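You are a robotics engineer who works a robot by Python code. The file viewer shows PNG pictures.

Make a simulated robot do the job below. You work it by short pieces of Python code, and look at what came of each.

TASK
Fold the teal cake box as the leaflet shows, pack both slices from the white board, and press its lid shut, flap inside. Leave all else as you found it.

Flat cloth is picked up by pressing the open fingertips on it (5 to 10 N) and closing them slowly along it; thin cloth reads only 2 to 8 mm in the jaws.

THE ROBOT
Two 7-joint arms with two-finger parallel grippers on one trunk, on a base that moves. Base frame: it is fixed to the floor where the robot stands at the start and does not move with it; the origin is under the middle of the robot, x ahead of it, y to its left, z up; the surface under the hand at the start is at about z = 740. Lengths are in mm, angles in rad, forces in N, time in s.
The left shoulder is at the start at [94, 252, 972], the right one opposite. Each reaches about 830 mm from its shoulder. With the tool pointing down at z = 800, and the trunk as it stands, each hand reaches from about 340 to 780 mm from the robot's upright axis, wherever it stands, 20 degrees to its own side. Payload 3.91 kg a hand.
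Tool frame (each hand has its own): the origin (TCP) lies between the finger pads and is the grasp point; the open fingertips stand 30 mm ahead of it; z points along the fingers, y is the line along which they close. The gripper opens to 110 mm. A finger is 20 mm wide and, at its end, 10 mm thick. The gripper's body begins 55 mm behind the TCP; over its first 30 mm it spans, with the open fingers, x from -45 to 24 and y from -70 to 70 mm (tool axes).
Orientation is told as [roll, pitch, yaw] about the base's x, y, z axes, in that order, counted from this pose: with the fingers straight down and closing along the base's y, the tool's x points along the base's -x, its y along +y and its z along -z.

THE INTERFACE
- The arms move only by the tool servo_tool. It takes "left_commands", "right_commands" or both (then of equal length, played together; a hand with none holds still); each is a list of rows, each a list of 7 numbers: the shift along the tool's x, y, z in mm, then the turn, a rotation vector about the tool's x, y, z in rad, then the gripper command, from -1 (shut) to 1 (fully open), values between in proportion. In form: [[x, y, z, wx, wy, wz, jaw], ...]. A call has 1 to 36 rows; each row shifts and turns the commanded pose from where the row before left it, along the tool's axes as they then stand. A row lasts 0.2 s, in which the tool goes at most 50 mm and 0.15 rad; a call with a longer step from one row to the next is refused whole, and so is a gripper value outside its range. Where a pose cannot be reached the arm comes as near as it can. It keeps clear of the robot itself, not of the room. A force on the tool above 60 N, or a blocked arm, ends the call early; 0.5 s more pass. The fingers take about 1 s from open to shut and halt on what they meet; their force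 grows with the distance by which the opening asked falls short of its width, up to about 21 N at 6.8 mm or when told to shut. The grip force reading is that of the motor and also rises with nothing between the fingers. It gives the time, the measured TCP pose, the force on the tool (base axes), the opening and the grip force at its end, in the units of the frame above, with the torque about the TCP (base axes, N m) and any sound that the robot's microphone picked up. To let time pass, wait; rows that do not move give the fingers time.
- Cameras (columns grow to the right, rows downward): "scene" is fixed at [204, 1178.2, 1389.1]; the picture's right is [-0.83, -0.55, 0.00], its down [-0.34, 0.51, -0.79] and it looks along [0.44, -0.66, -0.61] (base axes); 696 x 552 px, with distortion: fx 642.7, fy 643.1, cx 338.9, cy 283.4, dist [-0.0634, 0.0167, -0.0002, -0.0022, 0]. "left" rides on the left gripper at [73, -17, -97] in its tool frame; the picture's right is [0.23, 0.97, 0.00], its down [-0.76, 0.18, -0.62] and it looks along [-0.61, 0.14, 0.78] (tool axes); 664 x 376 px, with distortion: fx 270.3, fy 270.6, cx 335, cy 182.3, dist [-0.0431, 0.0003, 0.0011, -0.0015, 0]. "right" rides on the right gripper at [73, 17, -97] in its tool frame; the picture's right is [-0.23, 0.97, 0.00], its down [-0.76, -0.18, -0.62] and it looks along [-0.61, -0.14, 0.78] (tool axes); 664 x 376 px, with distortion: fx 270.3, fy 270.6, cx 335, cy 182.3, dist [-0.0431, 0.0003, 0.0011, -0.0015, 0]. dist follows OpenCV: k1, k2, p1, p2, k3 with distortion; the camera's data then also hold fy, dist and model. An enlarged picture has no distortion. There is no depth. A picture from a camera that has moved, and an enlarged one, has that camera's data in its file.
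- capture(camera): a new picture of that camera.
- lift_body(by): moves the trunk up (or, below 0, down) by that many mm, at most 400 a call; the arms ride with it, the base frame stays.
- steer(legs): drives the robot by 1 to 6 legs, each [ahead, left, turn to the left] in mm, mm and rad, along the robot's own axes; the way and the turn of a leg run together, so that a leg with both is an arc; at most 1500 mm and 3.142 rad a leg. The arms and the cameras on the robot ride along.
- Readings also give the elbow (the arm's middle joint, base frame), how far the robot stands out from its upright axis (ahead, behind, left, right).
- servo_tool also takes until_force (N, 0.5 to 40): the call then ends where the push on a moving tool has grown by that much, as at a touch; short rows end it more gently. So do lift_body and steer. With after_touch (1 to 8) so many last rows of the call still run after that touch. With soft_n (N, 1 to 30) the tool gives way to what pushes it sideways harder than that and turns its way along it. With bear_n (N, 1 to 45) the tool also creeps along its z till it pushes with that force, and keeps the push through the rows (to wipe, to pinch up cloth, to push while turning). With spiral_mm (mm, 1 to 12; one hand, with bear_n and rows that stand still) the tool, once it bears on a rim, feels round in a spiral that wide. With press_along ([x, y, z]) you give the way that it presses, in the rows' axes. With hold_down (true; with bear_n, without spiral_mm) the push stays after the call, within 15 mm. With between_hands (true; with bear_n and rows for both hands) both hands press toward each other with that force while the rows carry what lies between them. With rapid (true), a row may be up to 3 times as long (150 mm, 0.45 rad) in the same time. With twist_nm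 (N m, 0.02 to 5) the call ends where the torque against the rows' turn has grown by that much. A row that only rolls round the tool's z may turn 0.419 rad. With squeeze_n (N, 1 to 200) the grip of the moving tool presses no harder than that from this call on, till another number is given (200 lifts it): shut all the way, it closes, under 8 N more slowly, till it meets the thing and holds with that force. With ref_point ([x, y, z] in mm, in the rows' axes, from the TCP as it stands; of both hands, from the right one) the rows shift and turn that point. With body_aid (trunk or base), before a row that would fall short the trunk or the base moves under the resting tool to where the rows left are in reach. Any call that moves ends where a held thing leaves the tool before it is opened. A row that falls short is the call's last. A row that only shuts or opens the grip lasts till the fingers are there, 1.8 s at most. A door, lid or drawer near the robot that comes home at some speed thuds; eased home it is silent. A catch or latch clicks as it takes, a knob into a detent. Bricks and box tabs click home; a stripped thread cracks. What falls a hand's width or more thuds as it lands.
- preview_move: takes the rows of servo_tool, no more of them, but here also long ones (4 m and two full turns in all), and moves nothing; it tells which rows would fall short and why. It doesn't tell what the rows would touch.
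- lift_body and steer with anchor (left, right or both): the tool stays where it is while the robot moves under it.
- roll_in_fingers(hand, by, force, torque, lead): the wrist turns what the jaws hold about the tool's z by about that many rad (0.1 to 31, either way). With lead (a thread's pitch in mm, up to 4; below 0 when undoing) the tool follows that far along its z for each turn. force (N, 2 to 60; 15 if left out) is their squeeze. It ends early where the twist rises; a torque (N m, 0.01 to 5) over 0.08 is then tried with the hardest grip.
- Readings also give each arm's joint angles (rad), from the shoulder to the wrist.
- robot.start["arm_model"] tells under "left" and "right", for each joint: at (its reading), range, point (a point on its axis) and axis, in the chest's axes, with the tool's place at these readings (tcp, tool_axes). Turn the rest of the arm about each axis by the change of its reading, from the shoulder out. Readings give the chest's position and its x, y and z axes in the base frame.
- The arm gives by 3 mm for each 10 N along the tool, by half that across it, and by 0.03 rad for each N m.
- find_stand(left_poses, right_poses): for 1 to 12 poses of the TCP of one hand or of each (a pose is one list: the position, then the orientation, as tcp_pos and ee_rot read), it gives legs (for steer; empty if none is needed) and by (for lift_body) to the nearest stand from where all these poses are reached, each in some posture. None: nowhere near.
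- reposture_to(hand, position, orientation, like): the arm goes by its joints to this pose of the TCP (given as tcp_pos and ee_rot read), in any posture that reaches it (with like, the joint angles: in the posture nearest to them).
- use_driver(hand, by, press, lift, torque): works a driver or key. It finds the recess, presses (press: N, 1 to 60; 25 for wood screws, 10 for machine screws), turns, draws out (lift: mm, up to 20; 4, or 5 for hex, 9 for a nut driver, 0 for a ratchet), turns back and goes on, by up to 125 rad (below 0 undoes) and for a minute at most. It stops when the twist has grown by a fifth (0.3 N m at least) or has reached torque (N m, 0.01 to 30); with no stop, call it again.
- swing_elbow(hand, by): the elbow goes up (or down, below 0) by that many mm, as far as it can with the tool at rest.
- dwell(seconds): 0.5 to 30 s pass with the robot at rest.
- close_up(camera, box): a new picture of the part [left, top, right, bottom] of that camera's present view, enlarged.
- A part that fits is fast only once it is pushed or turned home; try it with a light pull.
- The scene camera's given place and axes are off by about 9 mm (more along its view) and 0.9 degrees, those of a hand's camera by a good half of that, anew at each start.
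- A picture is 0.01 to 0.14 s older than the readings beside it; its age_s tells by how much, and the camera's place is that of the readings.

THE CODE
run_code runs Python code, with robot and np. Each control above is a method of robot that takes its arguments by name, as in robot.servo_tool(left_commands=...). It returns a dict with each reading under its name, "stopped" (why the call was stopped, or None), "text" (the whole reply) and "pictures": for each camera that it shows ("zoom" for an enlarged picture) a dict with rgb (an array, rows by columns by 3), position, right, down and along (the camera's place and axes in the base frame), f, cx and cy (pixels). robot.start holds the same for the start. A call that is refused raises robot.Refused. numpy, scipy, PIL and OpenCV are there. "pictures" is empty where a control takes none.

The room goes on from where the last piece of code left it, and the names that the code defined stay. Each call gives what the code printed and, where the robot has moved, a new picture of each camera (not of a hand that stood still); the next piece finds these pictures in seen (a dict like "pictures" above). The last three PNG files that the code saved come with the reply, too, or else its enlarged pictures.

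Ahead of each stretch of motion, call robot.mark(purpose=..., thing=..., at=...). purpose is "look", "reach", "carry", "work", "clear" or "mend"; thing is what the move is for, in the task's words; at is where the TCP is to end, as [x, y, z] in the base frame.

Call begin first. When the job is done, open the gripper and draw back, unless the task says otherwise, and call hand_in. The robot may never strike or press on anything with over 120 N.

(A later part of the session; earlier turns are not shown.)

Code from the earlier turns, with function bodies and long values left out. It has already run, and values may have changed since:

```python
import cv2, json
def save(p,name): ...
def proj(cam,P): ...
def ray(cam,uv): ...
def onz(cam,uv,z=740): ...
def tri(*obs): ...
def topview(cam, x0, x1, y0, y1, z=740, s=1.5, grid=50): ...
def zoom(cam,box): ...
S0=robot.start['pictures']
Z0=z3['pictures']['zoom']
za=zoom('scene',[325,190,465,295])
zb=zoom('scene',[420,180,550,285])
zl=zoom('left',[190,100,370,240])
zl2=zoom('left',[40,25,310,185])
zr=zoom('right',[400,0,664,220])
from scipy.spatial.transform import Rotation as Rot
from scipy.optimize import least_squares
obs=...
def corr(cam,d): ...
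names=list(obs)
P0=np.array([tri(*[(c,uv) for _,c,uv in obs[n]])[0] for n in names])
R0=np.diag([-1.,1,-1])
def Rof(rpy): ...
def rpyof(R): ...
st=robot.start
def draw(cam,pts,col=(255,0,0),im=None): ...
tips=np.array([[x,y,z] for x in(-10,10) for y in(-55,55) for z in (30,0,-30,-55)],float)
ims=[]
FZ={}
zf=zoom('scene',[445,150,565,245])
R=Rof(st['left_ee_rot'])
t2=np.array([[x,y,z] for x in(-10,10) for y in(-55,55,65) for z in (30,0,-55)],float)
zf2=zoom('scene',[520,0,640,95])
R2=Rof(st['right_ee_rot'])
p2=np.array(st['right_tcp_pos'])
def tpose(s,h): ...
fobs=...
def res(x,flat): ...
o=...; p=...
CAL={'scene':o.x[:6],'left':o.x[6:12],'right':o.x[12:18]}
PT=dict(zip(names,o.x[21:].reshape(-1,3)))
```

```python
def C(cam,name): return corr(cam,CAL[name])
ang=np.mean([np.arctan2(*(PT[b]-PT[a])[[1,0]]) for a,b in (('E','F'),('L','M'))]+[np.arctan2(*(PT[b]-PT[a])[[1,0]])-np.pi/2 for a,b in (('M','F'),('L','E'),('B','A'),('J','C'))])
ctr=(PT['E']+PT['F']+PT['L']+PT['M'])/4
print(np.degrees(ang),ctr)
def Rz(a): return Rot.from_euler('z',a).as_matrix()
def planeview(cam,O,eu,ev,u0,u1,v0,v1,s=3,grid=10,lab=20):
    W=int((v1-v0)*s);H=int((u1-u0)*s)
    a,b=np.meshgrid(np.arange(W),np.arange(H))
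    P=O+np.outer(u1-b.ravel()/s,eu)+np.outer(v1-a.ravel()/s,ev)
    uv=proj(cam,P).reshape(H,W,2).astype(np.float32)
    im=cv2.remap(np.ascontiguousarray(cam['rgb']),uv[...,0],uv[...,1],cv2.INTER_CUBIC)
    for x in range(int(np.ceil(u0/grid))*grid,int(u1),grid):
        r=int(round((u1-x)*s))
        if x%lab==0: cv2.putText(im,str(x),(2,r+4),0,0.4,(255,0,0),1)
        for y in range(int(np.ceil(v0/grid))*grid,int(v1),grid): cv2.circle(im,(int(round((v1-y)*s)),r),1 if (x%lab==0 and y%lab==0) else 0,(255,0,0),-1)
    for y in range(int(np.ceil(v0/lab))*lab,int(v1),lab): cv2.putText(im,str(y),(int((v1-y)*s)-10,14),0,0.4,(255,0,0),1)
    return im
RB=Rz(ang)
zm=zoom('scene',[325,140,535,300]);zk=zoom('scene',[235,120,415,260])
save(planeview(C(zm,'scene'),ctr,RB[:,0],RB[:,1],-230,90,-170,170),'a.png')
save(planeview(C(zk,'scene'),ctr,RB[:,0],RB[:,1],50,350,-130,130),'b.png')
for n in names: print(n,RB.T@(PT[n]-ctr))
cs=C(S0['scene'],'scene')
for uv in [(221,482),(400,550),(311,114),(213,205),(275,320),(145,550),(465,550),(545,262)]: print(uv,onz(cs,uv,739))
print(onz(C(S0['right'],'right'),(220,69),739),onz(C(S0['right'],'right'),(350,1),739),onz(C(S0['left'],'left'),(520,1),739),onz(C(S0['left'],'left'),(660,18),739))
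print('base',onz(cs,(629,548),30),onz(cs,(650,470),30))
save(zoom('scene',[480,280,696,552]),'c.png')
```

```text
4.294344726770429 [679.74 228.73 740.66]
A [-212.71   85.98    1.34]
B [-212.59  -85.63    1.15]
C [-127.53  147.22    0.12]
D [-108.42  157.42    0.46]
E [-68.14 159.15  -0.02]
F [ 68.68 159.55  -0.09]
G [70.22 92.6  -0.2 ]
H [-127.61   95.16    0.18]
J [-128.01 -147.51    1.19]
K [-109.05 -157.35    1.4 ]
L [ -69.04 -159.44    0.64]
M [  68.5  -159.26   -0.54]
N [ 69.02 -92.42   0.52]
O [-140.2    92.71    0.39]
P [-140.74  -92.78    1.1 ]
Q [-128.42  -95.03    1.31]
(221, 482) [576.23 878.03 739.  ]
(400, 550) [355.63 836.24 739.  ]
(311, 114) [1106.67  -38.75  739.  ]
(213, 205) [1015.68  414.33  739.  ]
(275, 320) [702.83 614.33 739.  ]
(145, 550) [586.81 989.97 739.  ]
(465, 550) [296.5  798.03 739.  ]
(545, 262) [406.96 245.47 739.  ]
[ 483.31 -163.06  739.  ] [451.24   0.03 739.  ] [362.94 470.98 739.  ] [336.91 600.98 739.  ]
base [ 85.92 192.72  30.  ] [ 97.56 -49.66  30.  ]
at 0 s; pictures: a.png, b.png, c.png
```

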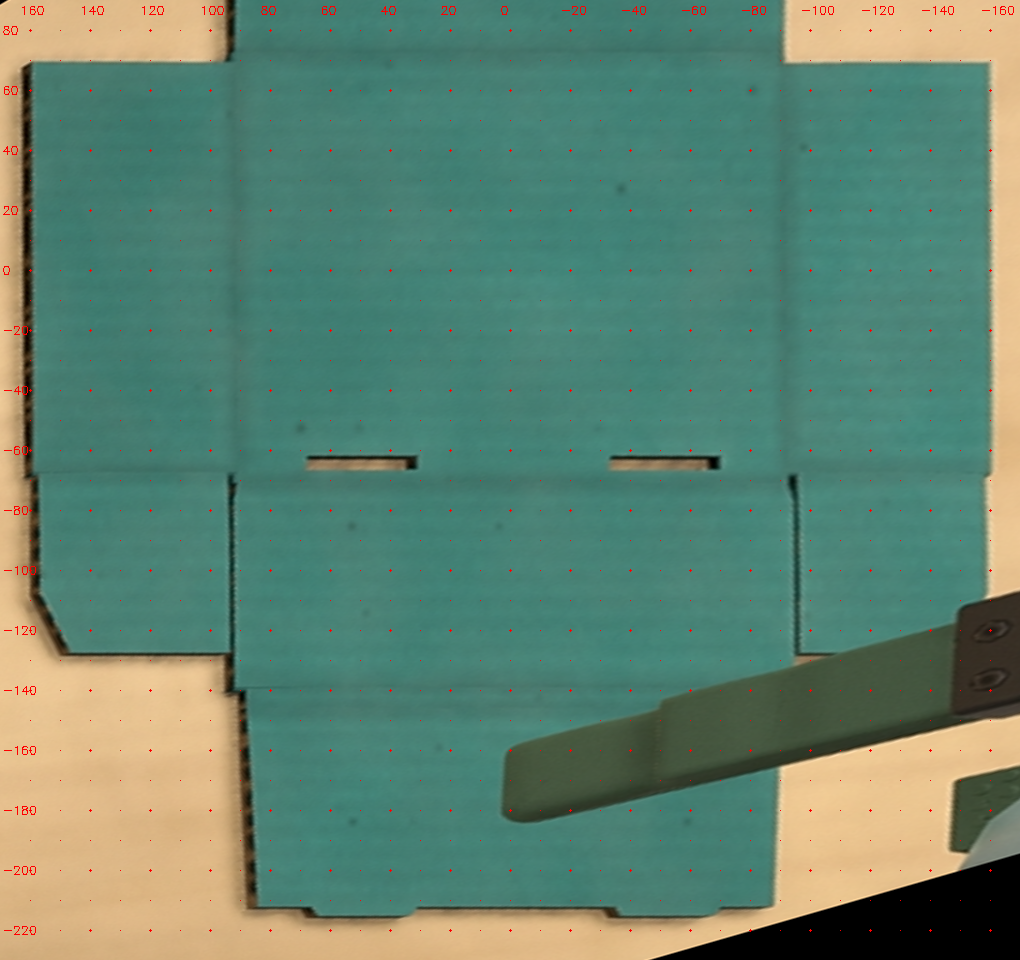

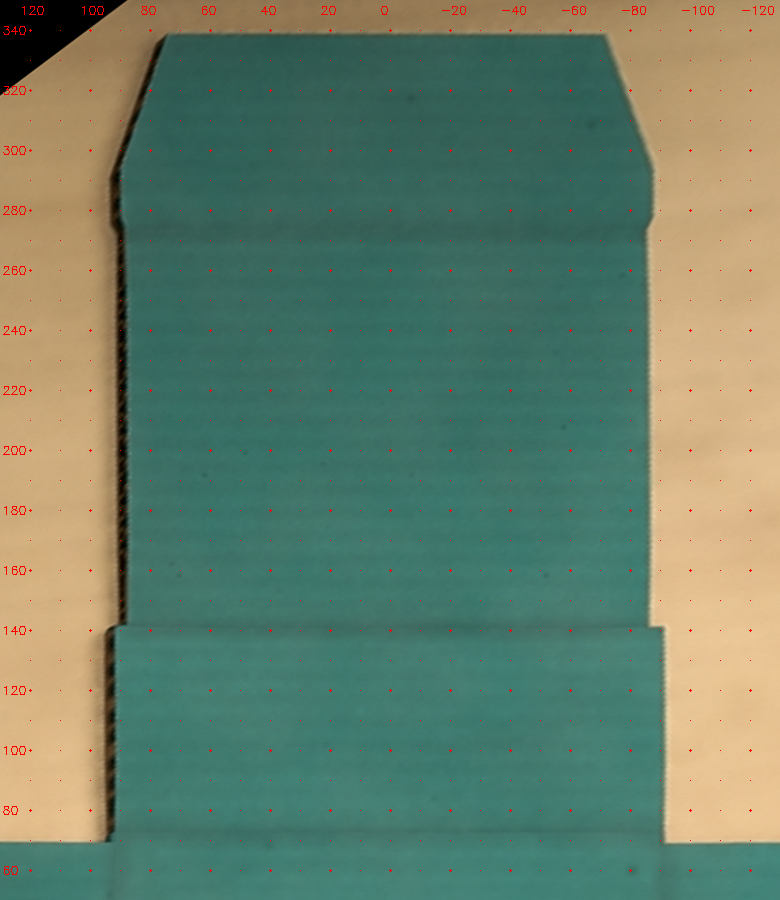

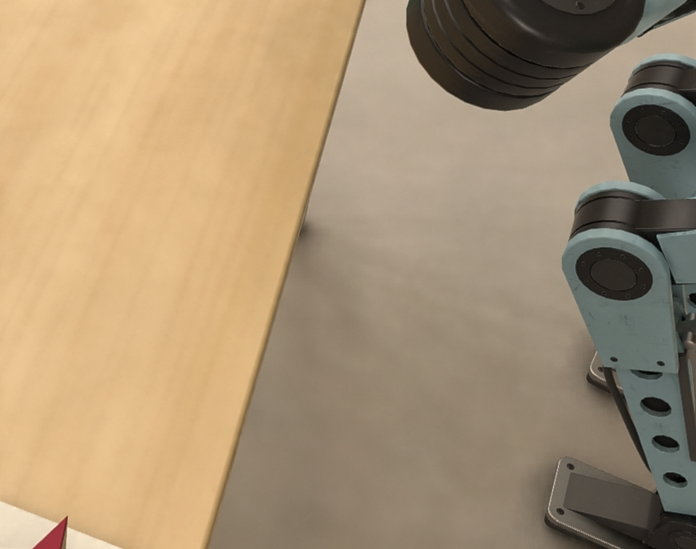

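```python
AM=st['arm_model']
def fk(h,q,cp,cR):
    m=AM[h];R=np.eye(3);t=np.zeros(3);pts=[]
    for i in range(7):
        p=np.array(m['point'][i]);a=np.array(m['axis'][i]);pts.append(R@p+t)
        Q=Rot.from_rotvec(a/np.linalg.norm(a)*(q[i]-m['at'][i])).as_matrix()
        t=R@(p-Q@p)+t;R=R@Q
    pts.append(R@np.array(m['tcp'])+t)
    return np.array(pts)@cR.T+cp, cR@R@np.array(m['tool_axes']).T
cp=np.array(st['chest position']);cR=np.array(st['chest axes']).T
for h in('left','right'):
    P,R=fk(h,st[h+'_joint angles'],cp,cR);print(P,R)
BO=ctr.copy();BO[2]=738.5;BA=ang
def B(u,v,w): return BO+Rz(BA)@np.array([u,v,w],float)
def toB(p): return Rz(BA).T@(np.asarray(p)-BO)
def ori(yaw=0,lean_v=0,lean_u=0):
    # lean_v: top of the hand toward +v ; lean_u: top toward +u (deg)
    return Rz(BA)@Rot.from_euler('y',lean_u,degrees=True).as_matrix()@Rot.from_euler('x',-lean_v,degrees=True).as_matrix()@Rz(np.radians(yaw))@R0
def tip(u,v,w,R,off=(0,0,30)): return (B(u,v,w)-R@np.array(off,float),R)
def pl(T): return [float(a) for a in list(T[0])+list(rpyof(T[1]))]
Ls=[tip(0,169,0,ori(-90)),tip(0,45,3,ori(-90,15)),tip(-222,0,0,ori(0)),tip(-70,0,160,ori(-90))]
Rs=[tip(0,-169,0,ori(90)),tip(0,-45,3,ori(90,-15)),tip(60,0,3,ori(0,0,20))]
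print(robot.find_stand(left_poses=[pl(T) for T in Ls],right_poses=[pl(T) for T in Rs])['text'])
print(robot.find_stand(left_poses=[pl(T) for T in Ls]+[[480,990,790,0,0,0],[400,900,790,0,0,0]],right_poses=[pl(T) for T in Rs])['text'])
print(onz(cs,(513,397),0),onz(cs,(216,546),795),onz(cs,(389,543),795))
```

```text
[[  93.52  181.4   971.7 ]
 [  93.52  251.4   971.7 ]
 [ 135.39  341.61  962.37]
 [ 258.01  541.63  953.6 ]
 [ 334.38  489.91  998.92]
 [ 448.25  338.87 1087.79]
 [ 448.26  338.94 1032.77]
 [ 448.26  339.22  897.75]] [[-1. -0. -0.]
 [-0.  1.  0.]
 [ 0.  0. -1.]]
[[  93.52 -182.6   971.7 ]
 [  93.52 -252.6   971.7 ]
 [ 190.31 -273.26  984.56]
 [ 420.31 -294.41 1027.31]
 [ 464.76 -213.6  1072.64]
 [ 497.55  -27.35 1161.31]
 [ 497.58  -27.43 1106.23]
 [ 497.64  -27.62  971.32]] [[-1. -0.  0.]
 [-0.  1. -0.]
 [-0. -0. -1.]]
legs: [[225.0, 225.0, 0.0], [0.0, 0.0, 0.262]]
by: 100.0
legs: [[225.0, 375.0, 0.0]]
by: 100.0
[ 490.86 -119.99    0.  ] [497.71 962.1  795.  ] [355.38 864.08 795.  ]
at 0 s; pictures: scene
```

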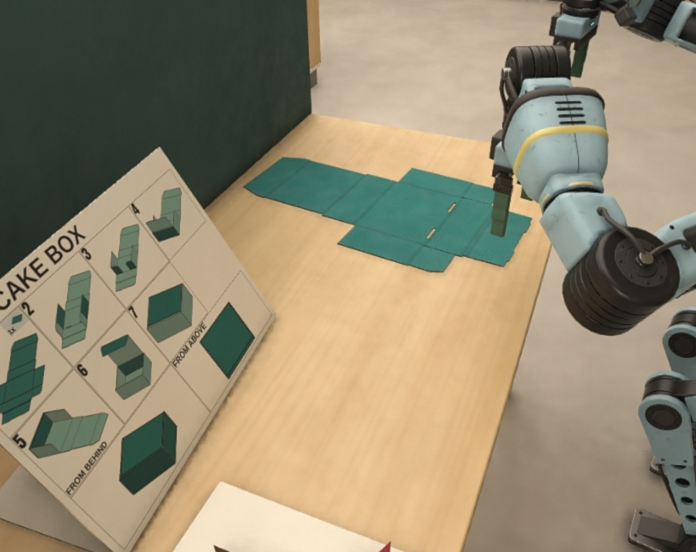

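```python
def ik(h,T,cp,cR,q0,ez=None,wq=0.02):
    lo,hi=np.array(AM[h]['range']).T
    def r(q):
        P,R=fk(h,q,cp,cR)
        return np.r_[(P[-1]-T[0])/100,Rot.from_matrix(R@T[1].T).as_rotvec()*2,wq*(q-q0),[] if ez is None else [(P[3,2]-ez)/1000]]
    o=least_squares(r,np.clip(q0,lo+.02,hi-.02),bounds=(lo+.01,hi-.01));P,R=fk(h,o.x,cp,cR)
    return o.x,P,np.linalg.norm(P[-1]-T[0])
def capsule(im,cam,a,b,r,col):
    for t in np.linspace(0,1,12):
        p=a+(b-a)*t;u=proj(cam,p)[0];d=(p-cam['position'])@cam['along']
        cv2.circle(im,(int(u[0]),int(u[1])),int(r*cam['f']/d),col,1)
ims=[]
for (bx,by,bh,lift) in [(185,260,.075,100),(185,130,.075,100),(185,260,.075,200),(200,130,.075,200)]:
    bow=0.65-lift/283*0.4
    cR2=Rz(bh)@Rot.from_euler('y',bow).as_matrix();cp2=np.array([bx,by,984+lift])+Rz(bh)@[75-lift*.15,0,0]
    im=np.ascontiguousarray(S0['scene']['rgb']).copy()
    for h,Ts in(('left',Ls),('right',Rs)):
        for i,T in enumerate(Ts):
            q,P,e=ik(h,T,cp2,cR2,np.array(st[h+'_joint angles']),ez=950)
            print(h,q,round(e,1),P[3])
            if h=='left' and i==0:
                for a,b,r in((1,3,55),(3,5,45),(5,6,45),(6,7,20)): capsule(im,cs,P[a],P[b],r,(255,0,0))
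    print();ims.append(im)
save(np.vstack([np.hstack(ims[:2]),np.hstack(ims[2:])]),'a.png')
```

```text
left [ 1.65  0.48 -1.37  1.76  1.2  -1.63 -0.35] 0.0 [515.58 666.21 950.62]
left [ 1.67  0.3  -1.42  1.63  1.26 -1.37 -0.28] 0.0 [539.47 609.22 949.93]
left [ 1.7  -0.01 -1.69  2.02  1.18 -1.64  2.05] 0.0 [552.81 505.83 948.8 ]
left [ 1.81 -0.03 -1.16  1.68  1.32 -2.    0.03] 0.4 [568.14 504.96 996.83]
right [ 1.52  0.81 -1.2   1.87  1.2  -1.63 -0.6 ] 0.0 [ 514.12 -191.56  952.23]
right [ 1.6   0.66 -1.31  1.83  1.31 -1.38 -0.47] 0.0 [ 546.21 -147.29  950.98]
right [ 1.67  0.12 -1.18  0.99  1.3  -1.85  0.82] 0.0 [592.06  24.93 952.38]

left [ 1.54  0.78 -1.21  1.83  1.2  -1.63 -0.61] 0.0 [451.2  617.93 951.19]
left [ 1.6   0.63 -1.31  1.79  1.31 -1.39 -0.48] 0.0 [487.74 578.07 950.03]
left [ 1.68  0.41 -1.68  2.36  1.13 -1.65  1.95] 0.0 [526.1  513.1  948.54]
left [ 1.79  0.35 -1.11  1.97  1.44 -2.   -0.04] 0.4 [547.46 499.69 993.8 ]
right [ 1.65  0.49 -1.36  1.73  1.2  -1.63 -0.38] 0.0 [ 572.4  -224.01  951.67]
right [ 1.68  0.31 -1.41  1.61  1.27 -1.37 -0.32] 0.0 [ 587.69 -164.96  950.91]
right [ 1.79 -0.39 -1.05  0.26  1.09 -1.72  0.63] 5.5 [ 558.3    56.72 1002.38]

left [ 1.14  0.35 -1.09  1.53  0.82 -1.65 -0.61] 0.0 [455.72 622.4  955.04]
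left [ 1.17  0.18 -1.14  1.4   0.92 -1.42 -0.56] 0.0 [473.53 566.94 954.25]
left [ 1.2   0.05 -1.64  1.83  0.83 -1.66  1.77] 0.0 [474.75 520.23 949.86]
left [ 1.36 -0.04 -1.12  1.63  0.96 -2.   -0.17] 0.5 [ 515.89  496.07 1005.75]
right [ 0.99  0.61 -0.86  1.64  0.85 -1.64 -0.84] 0.0 [ 462.05 -145.09  956.37]
right [ 1.07  0.5  -1.    1.6   1.01 -1.44 -0.72] 0.0 [ 486.1  -106.82  954.72]
right [ 1.31 -0.17 -0.49  0.56  0.43 -1.79  0.41] 1.3 [ 539.36  105.8  1006.11]

left [ 0.99  0.61 -0.88  1.66  0.84 -1.65 -0.82] 0.0 [412.37 571.84 955.54]
left [ 1.07  0.49 -1.01  1.62  1.   -1.44 -0.7 ] 0.0 [442.48 536.89 953.84]
left [ 1.13  0.45 -1.59  2.17  0.76 -1.67  1.68] 0.0 [449.61 520.52 949.84]
left [ 1.32  0.34 -1.07  1.97  1.1  -2.   -0.19] 0.5 [ 509.14  492.17 1002.5 ]
right [ 1.13  0.37 -1.1   1.56  0.83 -1.65 -0.59] 0.0 [ 520.16 -195.84  955.89]
right [ 1.17  0.21 -1.15  1.43  0.93 -1.41 -0.54] 0.0 [ 531.26 -139.14  955.05]
right [ 1.48 -0.39 -0.97  0.23  0.91 -1.51  0.58] 19.5 [ 544.83   53.43 1059.03]
at 0 s; pictures: a.png
```

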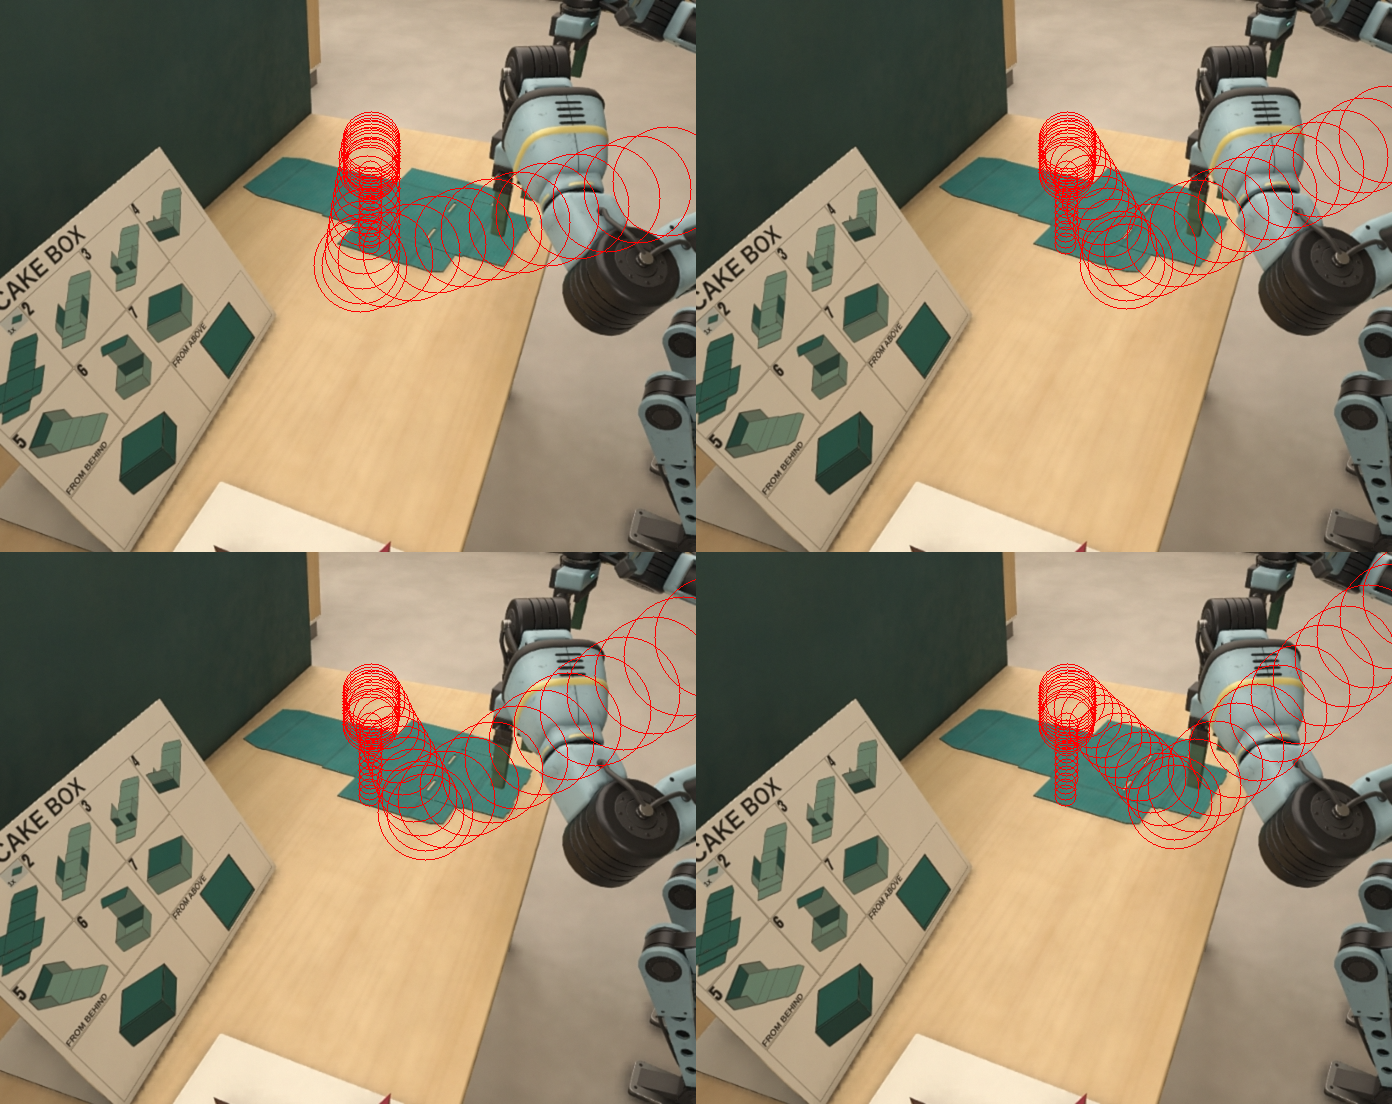

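```python
LAST=dict(st)
def rep(r):
    global LAST
    LAST=r
    print('t',r.get('clock'),'stopped:',r['stopped'])
    for h in('left','right'):
        p,R=tpose(r,h);Rb=Rz(BA).T@R
        print(h[0].upper(),'tip',toB(p+R[:,2]*30),'rpy',np.degrees(rpyof(Rb)).round(1),'F',Rz(BA).T@r[h+'_force'],'T',Rz(BA).T@r[h+'_wrist_torque'],'w',r[h+'_gripper_width'],r[h+'_finger_force'])
    ks=('left_','right_','clock','trunk travel','robot x','stands out','chest ')
    ex=[l for l in r['text'].split('\n') if not l.startswith(ks)]
    if ex: print('  >>',' | '.join(ex))
robot.mark(purpose='reach',thing='teal cake box',at=[612,581,998])
r=robot.steer(legs=[[200,188,0.09]]);print(r['text'])
if not r['stopped']:
    r=robot.lift_body(by=100);print(r['text'])
rep(r)
```

```text
clock: 2.4
left_tcp_pos: [609.3, 573.4, 897.6]
left_ee_rot: [-0.001, 0.0, 0.086]
left_force: [-0.6, -0.4, -0.6]
left_wrist_torque: [0.02, -0.01, -0.01]
left_gripper_width: 109.8
left_finger_force: 0.0
left_joint angles: [2.002, 1.127, -0.925, 2.053, 1.7, -2.011, 0.925]
left_elbow: [403.6, 761.9, 953.1]
right_tcp_pos: [688.9, 213.7, 972.8]
right_ee_rot: [-0.001, -0.001, 0.086]
right_force: [0.5, 0.3, 0.4]
right_wrist_torque: [-0.02, -0.03, -0.01]
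right_gripper_width: 110.2
right_finger_force: 0.1
right_joint angles: [2.353, 0.208, -1.159, 1.548, 1.702, -2.011, 1.396]
right_elbow: [635.5, -57.8, 1027.6]
trunk travel left (down, up): [-231.0, 283.0]
robot x, y, heading: [190.8, 196.7, 0.081]
stands out: [543.0, 323.0, 619.0, 365.0]
chest position: [269.9, 204.9, 984.4]
chest axes: [[0.7934, 0.0682, -0.6048], [-0.0852, 0.9964, 0.0005], [0.6027, 0.0512, 0.7963]]
clock: 4.2
left_tcp_pos: [608.9, 575.7, 996.9]
left_ee_rot: [-0.002, 0.002, 0.085]
left_force: [0.4, -0.2, 0.3]
left_wrist_torque: [-0.02, 0.0, 0.03]
left_gripper_width: 109.8
left_finger_force: 0.1
left_joint angles: [1.953, 1.093, -0.97, 1.981, 1.684, -2.011, 0.89]
left_elbow: [396.7, 751.9, 1053.9]
right_tcp_pos: [691.5, 214.0, 1071.5]
right_ee_rot: [-0.002, 0.002, 0.085]
right_force: [1.2, -1.0, -0.4]
right_wrist_torque: [0.02, 0.06, 0.02]
right_gripper_width: 110.2
right_finger_force: 0.0
right_joint angles: [2.272, 0.19, -1.169, 1.464, 1.681, -2.012, 1.328]
right_elbow: [618.5, -54.2, 1128.1]
trunk travel left (down, up): [-331.0, 183.0]
robot x, y, heading: [191.2, 197.1, 0.081]
stands out: [544.0, 310.0, 613.0, 361.0]
chest position: [251.2, 203.8, 1079.5]
chest axes: [[0.8456, 0.0724, -0.5288], [-0.0853, 0.9964, -0.0001], [0.5269, 0.0452, 0.8487]]
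t 4.2 stopped: None
L tip [-44.72 351.24 228.4 ] rpy [-0.1  0.1  0.6] F [ 0.38 -0.23  0.3 ] T [-0.02  0.    0.03] w 109.8 0.1
R tip [ 10.56 -15.63 303.  ] rpy [-0.1  0.1  0.6] F [ 1.12 -1.09 -0.4 ] T [0.02 0.06 0.02] w 110.2 0.0
at 4 s; pictures: scene, right, left
```

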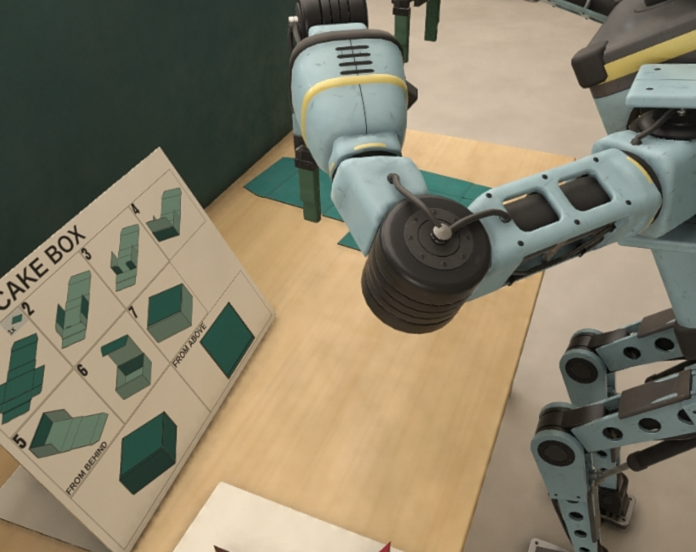

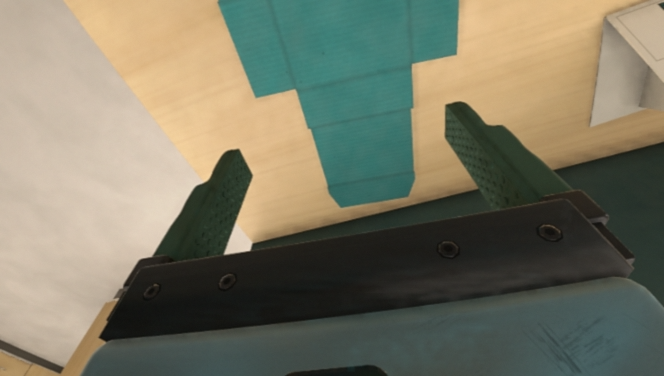

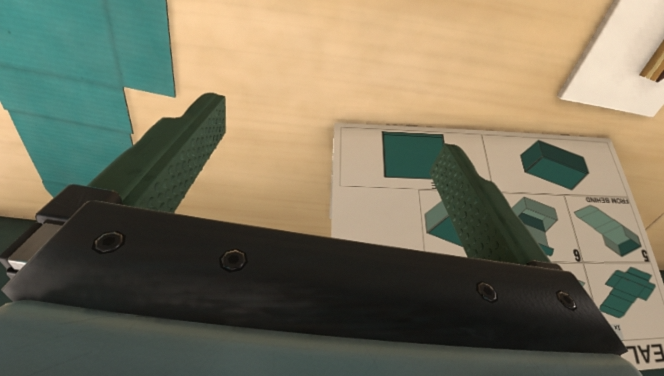

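```python
S1=dict(seen)
from scipy.spatial.transform import Slerp
from scipy.interpolate import PchipInterpolator
CMD={h:tpose(LAST,h) for h in('left','right')};JAW={'left':1.,'right':1.}
def jw(mm): return float(np.clip(mm/55-1,-1,1))
def sync(h): CMD[h]=tpose(LAST,h)
def dense(h,wps,step=35,rstep=0.12,n=None,ease=True):
    Ts=[CMD[h]]+list(wps)
    P=np.array([T[0] for T in Ts]);Rr=Rot.from_matrix([T[1] for T in Ts])
    d=[max(np.linalg.norm(P[i+1]-P[i])/step,(Rr[i+1]*Rr[i].inv()).magnitude()/rstep,1e-3) for i in range(len(Ts)-1)]
    s=np.r_[0,np.cumsum(d)]
    n0=int(np.ceil(s[-1]))+(1 if ease else 0)
    n=max(n or 0,n0)
    w=np.ones(n)
    if ease and n>2: w[0]=w[-1]=.5
    t=np.minimum(np.cumsum(w)/w.sum()*s[-1],s[-1])
    return list(zip(PchipInterpolator(s,P)(t),Slerp(s,Rr)(t).as_matrix()))
def rows(h,Ts,jaw=None):
    p,R=CMD[h];out=[]
    if jaw is None: jaw=JAW[h]
    J=list(jaw) if np.ndim(jaw) else [jaw]*len(Ts)
    for (p2,R2),j in zip(Ts,J):
        out.append([float(a) for a in np.r_[R.T@(p2-p),Rot.from_matrix(R.T@R2).as_rotvec(),j]]);p,R=p2,R2
    return out
def play(L=None,R=None,jl=None,jr=None,preview=False,**kw):
    a={};n=max(len(x) for x in(L,R) if x is not None)
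    for h,Ts,j in(('left',L,jl),('right',R,jr)):
        if Ts is None: continue
        Ts=list(Ts)+[Ts[-1]]*(n-len(Ts))
        if np.ndim(j): j=list(j)+[j[-1]]*(n-len(j))
        a[h+'_commands']=rows(h,Ts,j)
    if preview:
        print(n,robot.preview_move(**a)['text']);return
    r=robot.servo_tool(**a,**kw)
    for h,Ts in(('left',L),('right',R)):
        if Ts is not None: CMD[h]=Ts[-1];JAW[h]=a[h+'_commands'][-1][6]
    rep(r)
    for h,Ts in(('left',L),('right',R)):
        if Ts is not None:
            print('   ',h,'meas-cmd',Rz(BA).T@(tpose(r,h)[0]-CMD[h][0]))
            if r['stopped'] or 'bear_n' in kw or 'soft_n' in kw or np.linalg.norm(tpose(r,h)[0]-CMD[h][0])>8: sync(h)
    return r
def go(L=None,R=None,jl=None,jr=None,step=35,rstep=0.12,n=None,**kw):
    m=max([len(dense(h,w,step,rstep,n)) for h,w in(('left',L),('right',R)) if w is not None])
    return play(None if L is None else dense('left',L,step,rstep,m),None if R is None else dense('right',R,step,rstep,m),jl,jr,**kw)
Lw=[tip(0,178,22,ori(-90))];Rw=[tip(0,-52,22,ori(90,-12))]
go(Lw,Rw,-1,jw(85),preview=True)
```

```text
15 every row is in reach
at 4 s; pictures: scene
```

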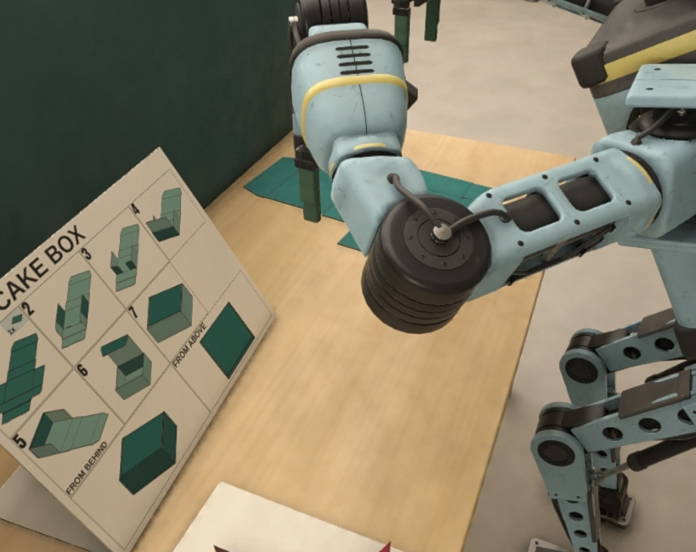

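```python
def mk(p,thing,T): robot.mark(purpose=p,thing=thing,at=[float(a) for a in (T[0] if isinstance(T,tuple) else T)])
mk('reach','teal cake box: left side wall',Lw[-1])
r=go(Lw,Rw,-1,jw(85));print(r['left_elbow'],r['right_elbow'],r['chest position'])
```

```text
t 7.7 stopped: None
L tip [  1.45 176.45  23.5 ] rpy [ -0.1   0.  -89.6] F [-0.29  0.12  0.5 ] T [-0.01 -0.02 -0.03] w 0.0 16.5
R tip [ -0.19 -53.19  19.97] rpy [ -0.4 -12.1  90.1] F [-0.34 -0.48 -0.3 ] T [ 0.02 -0.01  0.  ] w 84.9 0.2
  >> left joints allow a turn about the tool's z of: [2.618, -3.491] | right joints allow a turn about the tool's z of: [3.316, -2.618]
    left meas-cmd [ 1.48 -1.55  1.5 ]
    right meas-cmd [-0.4  -1.23 -2.04]
[497.6, 660.5, 981.6] [592.1, -163.8, 989.2] [250.3, 203.8, 1078.0]
at 8 s; pictures: scene, right, left
```

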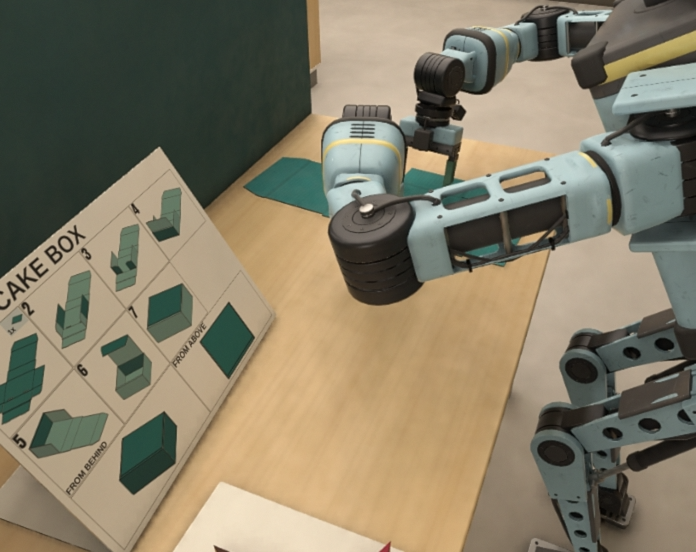

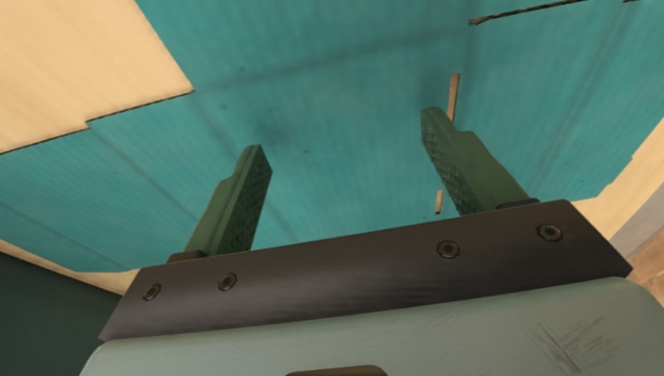

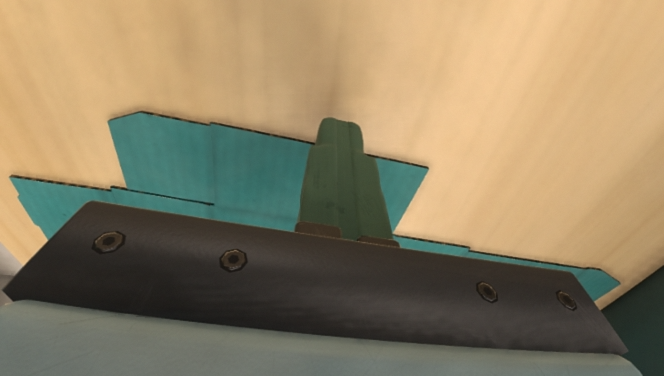

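```python
def H(p,axis,deg):
    M=np.eye(4);Q=Rot.from_rotvec(np.radians(deg)*np.array(axis,float)).as_matrix();M[:3,:3]=Q;M[:3,3]=np.array(p)-Q@p;return M
ANG=dict(L=0,R=0,eL=0,eR=0,F=0,r1=0,r2=0,Bk=0,lid=0,flap=0)
def panels(**kw):
    a={**ANG,**kw};m=1.5;out={}
    out['floor']=(np.eye(4),[(-72,91),(72,91),(72,-91),(-72,-91)])
    for s,k in((1,'L'),(-1,'R')):
        M=H([0,91*s,m],[s,0,0],a[k]);out[k]=(M,[(-68,91*s),(69,91*s),(69,159.3*s),(-68,159.3*s)])
        out['e'+k]=(M@H([-68,0,m],[0,1,0],a['e'+k]),[(-68,95*s),(-68,157.4*s),(-108.5,157.4*s),(-128,147.3*s),(-128,95*s)])
        out['slot'+k]=(np.eye(4),[(-62,32*s),(-62,69*s),(-66.7,69*s),(-66.7,32*s)])
    M=H([-72,0,m],[0,1,0],a['F']);out['F']=(M,[(-72,92.6),(-140,92.6),(-140,-92.6),(-72,-92.6)])
    M=M@H([-140,0,m],[0,1,0],a['r1']);out['r1']=(M,[(-140,88),(-147.3,88),(-147.3,-88),(-140,-88)])
    M=M@H([-147.3,0,m],[0,1,0],a['r2']);out['r2']=(M,[(-147.3,88),(-212.6,85.8),(-212.6,68),(-216,66),(-216,35),(-212.6,33),(-212.6,-33),(-216,-35),(-216,-66),(-212.6,-68),(-212.6,-85.8),(-147.3,-88)])
    M=H([72,0,m],[0,-1,0],a['Bk']);out['Bk']=(M,[(72,92.5),(140,92.5),(140,-92.5),(72,-92.5)])
    M=M@H([140,0,m],[0,-1,0],a['lid']);out['lid']=(M,[(140,87),(272,87),(272,-87),(140,-87)])
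    M=M@H([272,0,m],[0,-1,0],a['flap']);out['flap']=(M,[(272,87),(278,89.5),(293,89.5),(338,73.5),(338,-73.5),(293,-89.5),(278,-89.5),(272,-87)])
    return out
def ppt(k,u,v,w=1.5,**kw): return (panels(**kw)[k][0]@[u,v,w,1])[:3]
def overlay(cam,name,ws=(3,),sc=2,only=None,**kw):
    c=C(cam,name);im=cv2.resize(np.ascontiguousarray(cam['rgb']),None,fx=sc,fy=sc,interpolation=cv2.INTER_CUBIC)
    for k,(M,pts) in panels(**kw).items():
        if only and k not in only: continue
        for w in ws:
            Q=np.array([B(*(M@[u,v,w,1])[:3]) for u,v in pts])
            for a,b in zip(Q,np.roll(Q,-1,0)):
                seg=a+np.outer(np.linspace(0,1,12),b-a);d=seg-c['position'];ok=(d@c['along'])>0.42*np.linalg.norm(d,axis=1)
                if ok.sum()>1: cv2.polylines(im,[np.round(((proj(c,seg[ok])+.5)*sc-.5)*8).astype(np.int32)],False,(255,0,0),1,cv2.LINE_AA,3)
    return im
def ov(names=('left','right'),**kw):
    for n,f in zip(names,'abc'): save(overlay(robot.capture(camera=n)['pictures'][n],n,**kw),f+'.png')
S2=dict(seen)
ov()
save(overlay(S1['right'],'right'),'c.png')
```

```text
at 8 s; pictures: a.png, b.png, c.png
```

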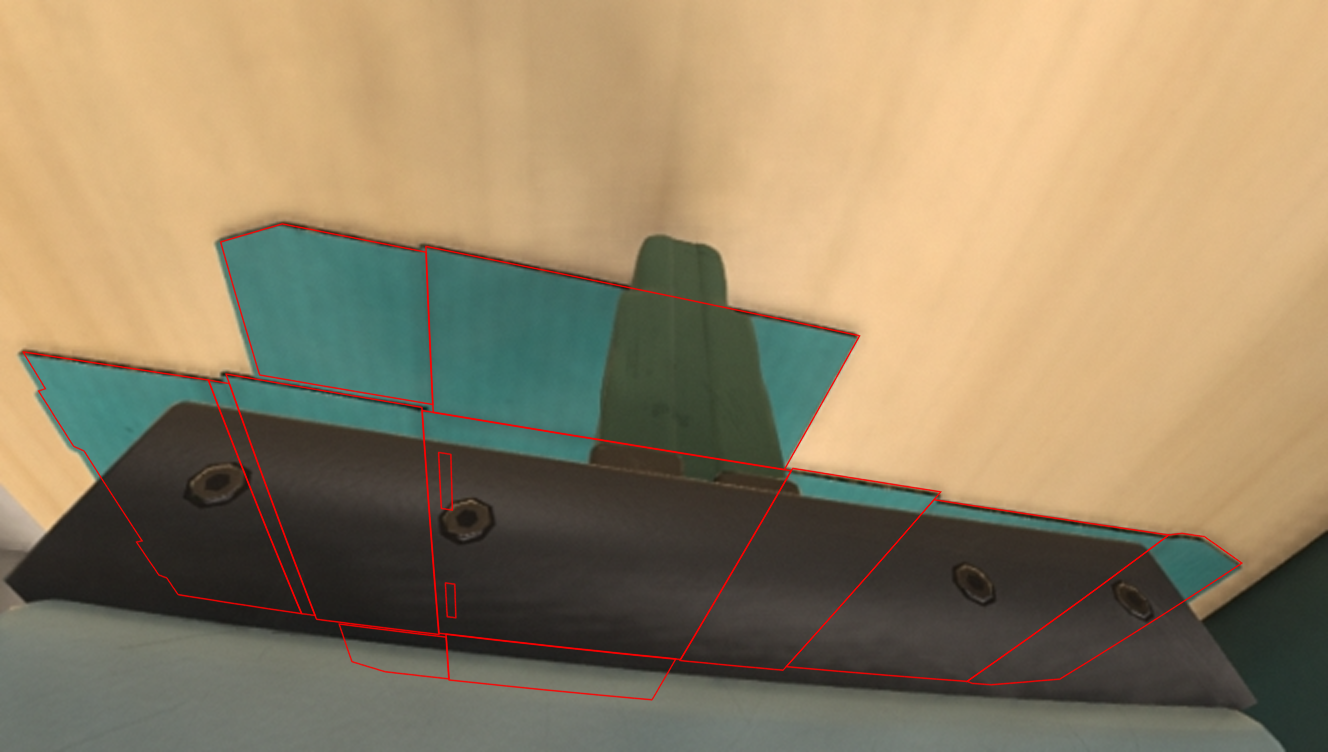

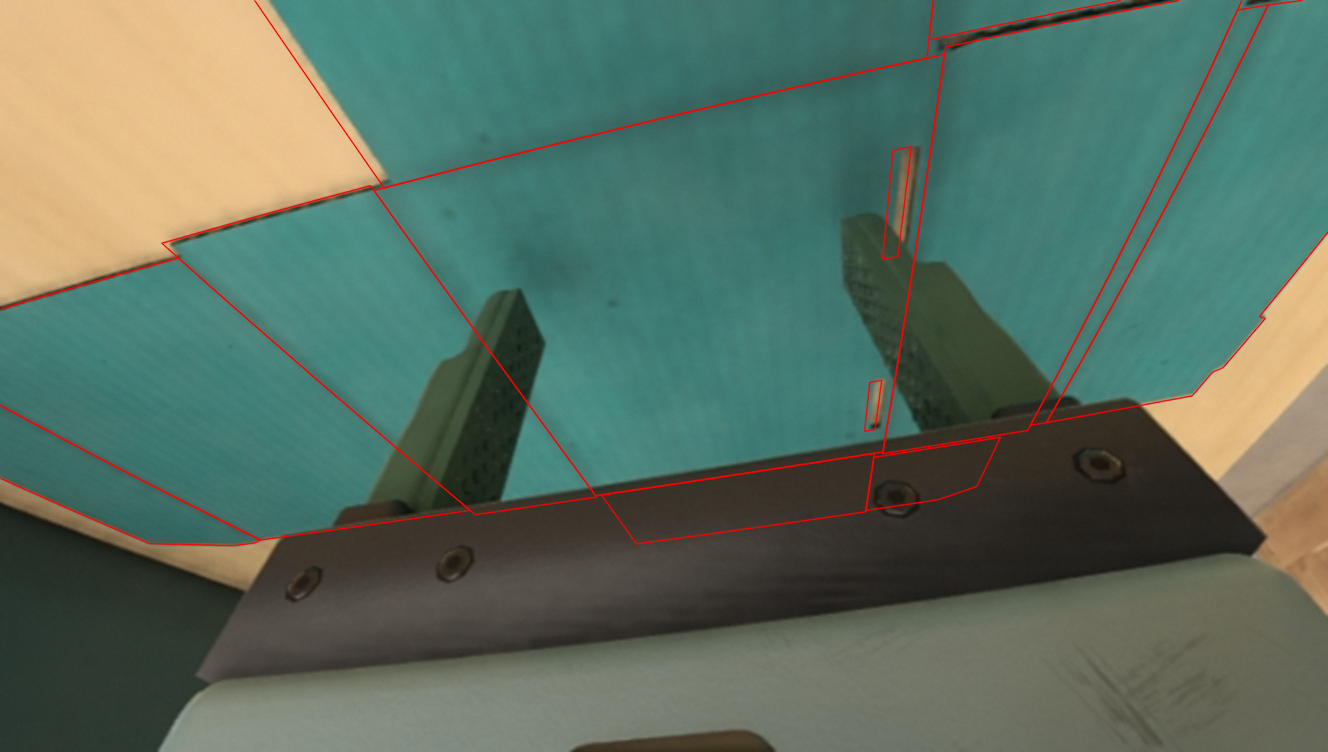

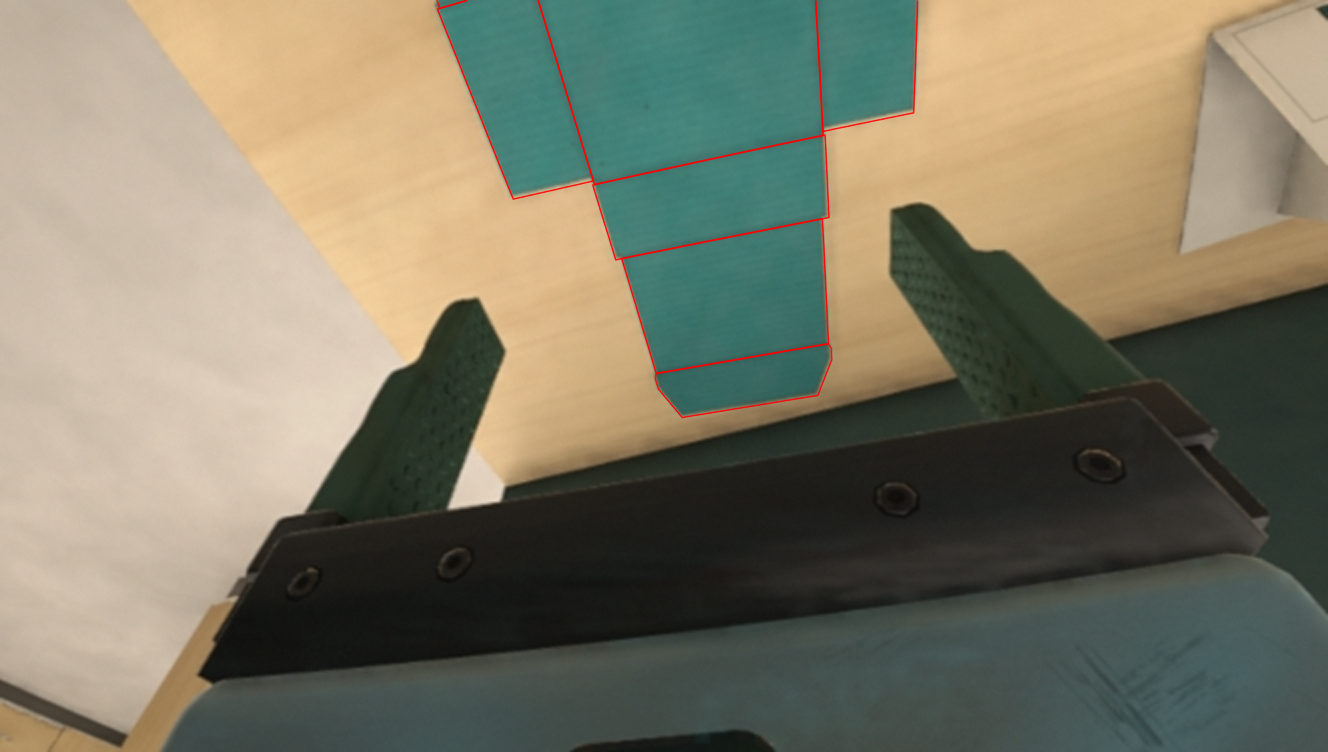

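```python
def sh(h,du=0,dv=0,dw=0,T=None):
    T=T or CMD[h];return (T[0]+Rz(BA)@[du,dv,dw],T[1])
def along(h,d): return [float(a) for a in CMD[h][1].T@Rz(BA)@np.array(d,float)]
def line(h,d,n): return [sh(h,*(np.array(d,float)*(i+1)/n)) for i in range(n)]
mk('work','teal cake box: hold the floor down',sh('right',dw=-15))
r=play(R=line('right',(0,0,-12),3),bear_n=18,hold_down=True,press_along=along('right',(0,0,-1)))
mk('reach','teal cake box: left side wall',sh('left',0,-3,-23))
r=play(L=[sh('left',0,-3,-16)]+[sh('left',0,-3,-16-1.5*i) for i in range(1,9)],until_force=2.5)
```

```text
t 8.8 stopped: None
L tip [  1.24 177.77  24.  ] rpy [ -0.1   0.  -90.2] F [-0.11 -0.09 -1.  ] T [ 0.    0.02 -0.02] w 0.0 16.6
R tip [  0.27 -52.31   7.17] rpy [  0.  -12.1  90. ] F [-2.96 -3.39 25.7 ] T [-0.21  0.44  0.01] w 85.3 0.5
  >> right joints allow a turn about the tool's z of: [3.665, -2.618]
    right meas-cmd [ 0.27 -0.38 -2.84]
t 11.1 stopped: stopped in row 7 (left hand): the force on the tool changed by as much as was asked; the commanded pose now lies on the row's line, as far along as the tool got
L tip [ -1.04 174.03   1.5 ] rpy [ -0.1   0.  -90.2] F [-0.21 -0.18  1.6 ] T [0.   0.   0.02] w 0.0 16.5
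R tip [  0.27 -52.34   7.17] rpy [  0.  -12.1  90. ] F [-1.48 -2.4  18.9 ] T [-0.15  0.35 -0.03] w 85.3 0.3
  >> left joints allow a turn about the tool's z of: [2.618, -3.665] | stopped in row 7 (left hand): the force on the tool changed by as much as was asked; the commanded pose now lies on the row's line, as far along as the tool got
    left meas-cmd [-1.01 -0.97  7.5 ]
at 11 s; pictures: scene, right, left
```

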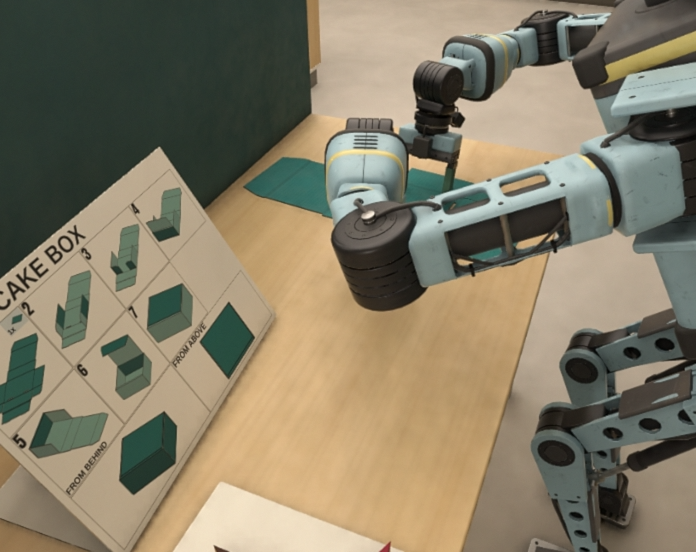

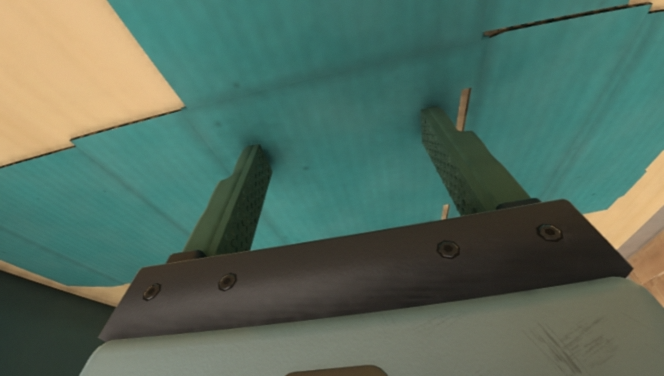

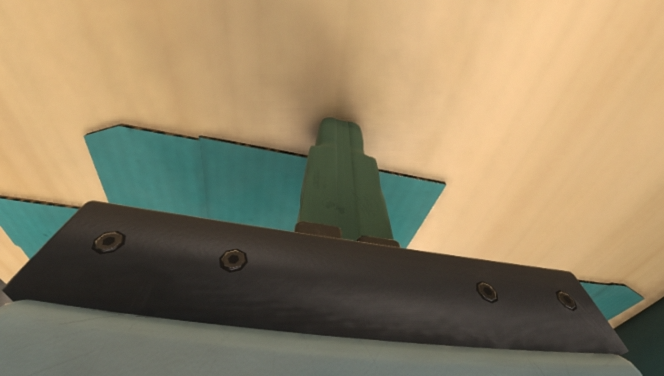

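```python
BO[2]=740.
mk('reach','teal cake box: left side wall',sh('left',0,-6,0))
r=play(L=[sh('left',0,-2-1.0*i,0.2) for i in range(0,10)],until_force=5)
```

```text
t 13.4 stopped: stopped in row 9 (left hand): the force on the tool changed by as much as was asked; the commanded pose now lies on the row's line, as far along as the tool got
L tip [  1.05 169.89   0.1 ] rpy [ -0.1   0.1 -90.2] F [-0.08  1.61 -0.2 ] T [ 0.04 -0.04 -0.04] w 0.0 16.9
R tip [  0.38 -52.24   5.67] rpy [  0.  -12.1  90. ] F [-1.27 -2.21 18.3 ] T [-0.14  0.32 -0.01] w 85.3 0.3
  >> left joints allow a turn about the tool's z of: [2.618, -3.665] | stopped in row 9 (left hand): the force on the tool changed by as much as was asked; the commanded pose now lies on the row's line, as far along as the tool got
    left meas-cmd [ 2.09  6.83 -0.1 ]
at 13 s; pictures: scene, left
```

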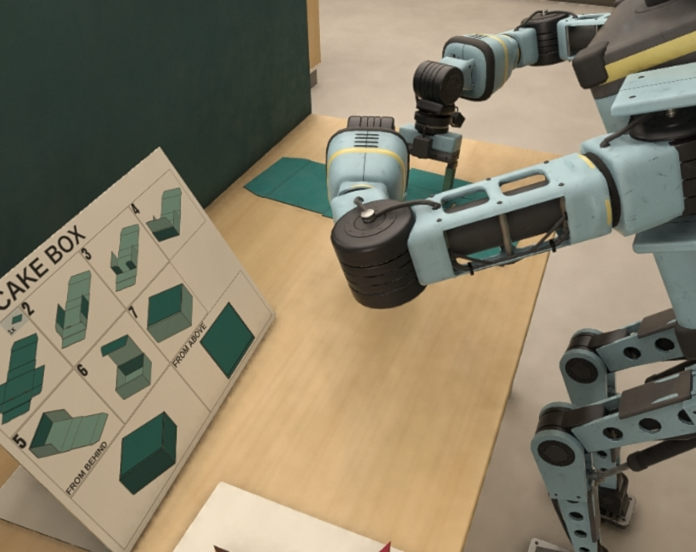

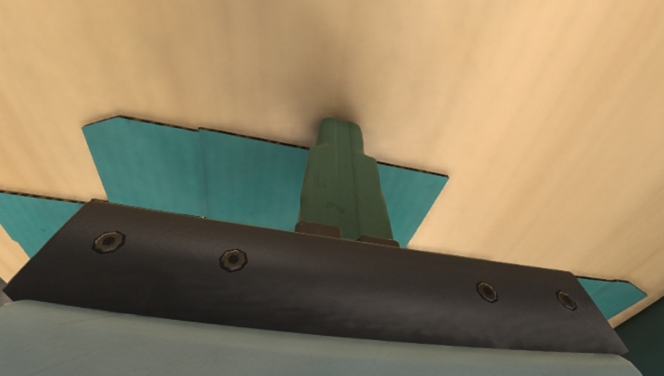

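```python
TL0=CMD['left']
def wallarc(T0,s,th,press,r=68.3,e=-1.4):
    t=np.radians(th);rr=r-press
    return sh(None,0,s*(rr*np.cos(t)-e*np.sin(t)-r),rr*np.sin(t)+e*np.cos(t)-e,T=T0)
P=[wallarc(TL0,1,a,2.0) for a in (0,0,1.5,5,10,16,22,28,34,38)]
mk('work','teal cake box: left side wall',P[-1])
r=play(L=P)
ov(('left','right'),L=38,only=['L','eL','floor'])
```

```text
t 16.3 stopped: None
L tip [ -0.16 153.81  40.9 ] rpy [ -0.1   0.  -90.2] F [ 0.08 -0.21 -0.5 ] T [-0.   -0.01 -0.01] w 0.0 16.8
R tip [  0.38 -52.24   5.67] rpy [  0.  -12.1  90. ] F [-1.43 -3.   18.5 ] T [-0.14  0.32 -0.04] w 85.3 0.0
  >> left joints allow a turn about the tool's z of: [2.618, -3.491]
    left meas-cmd [-1.21 -0.86 -0.32]
at 16 s; pictures: scene, left, a.png, b.png
```

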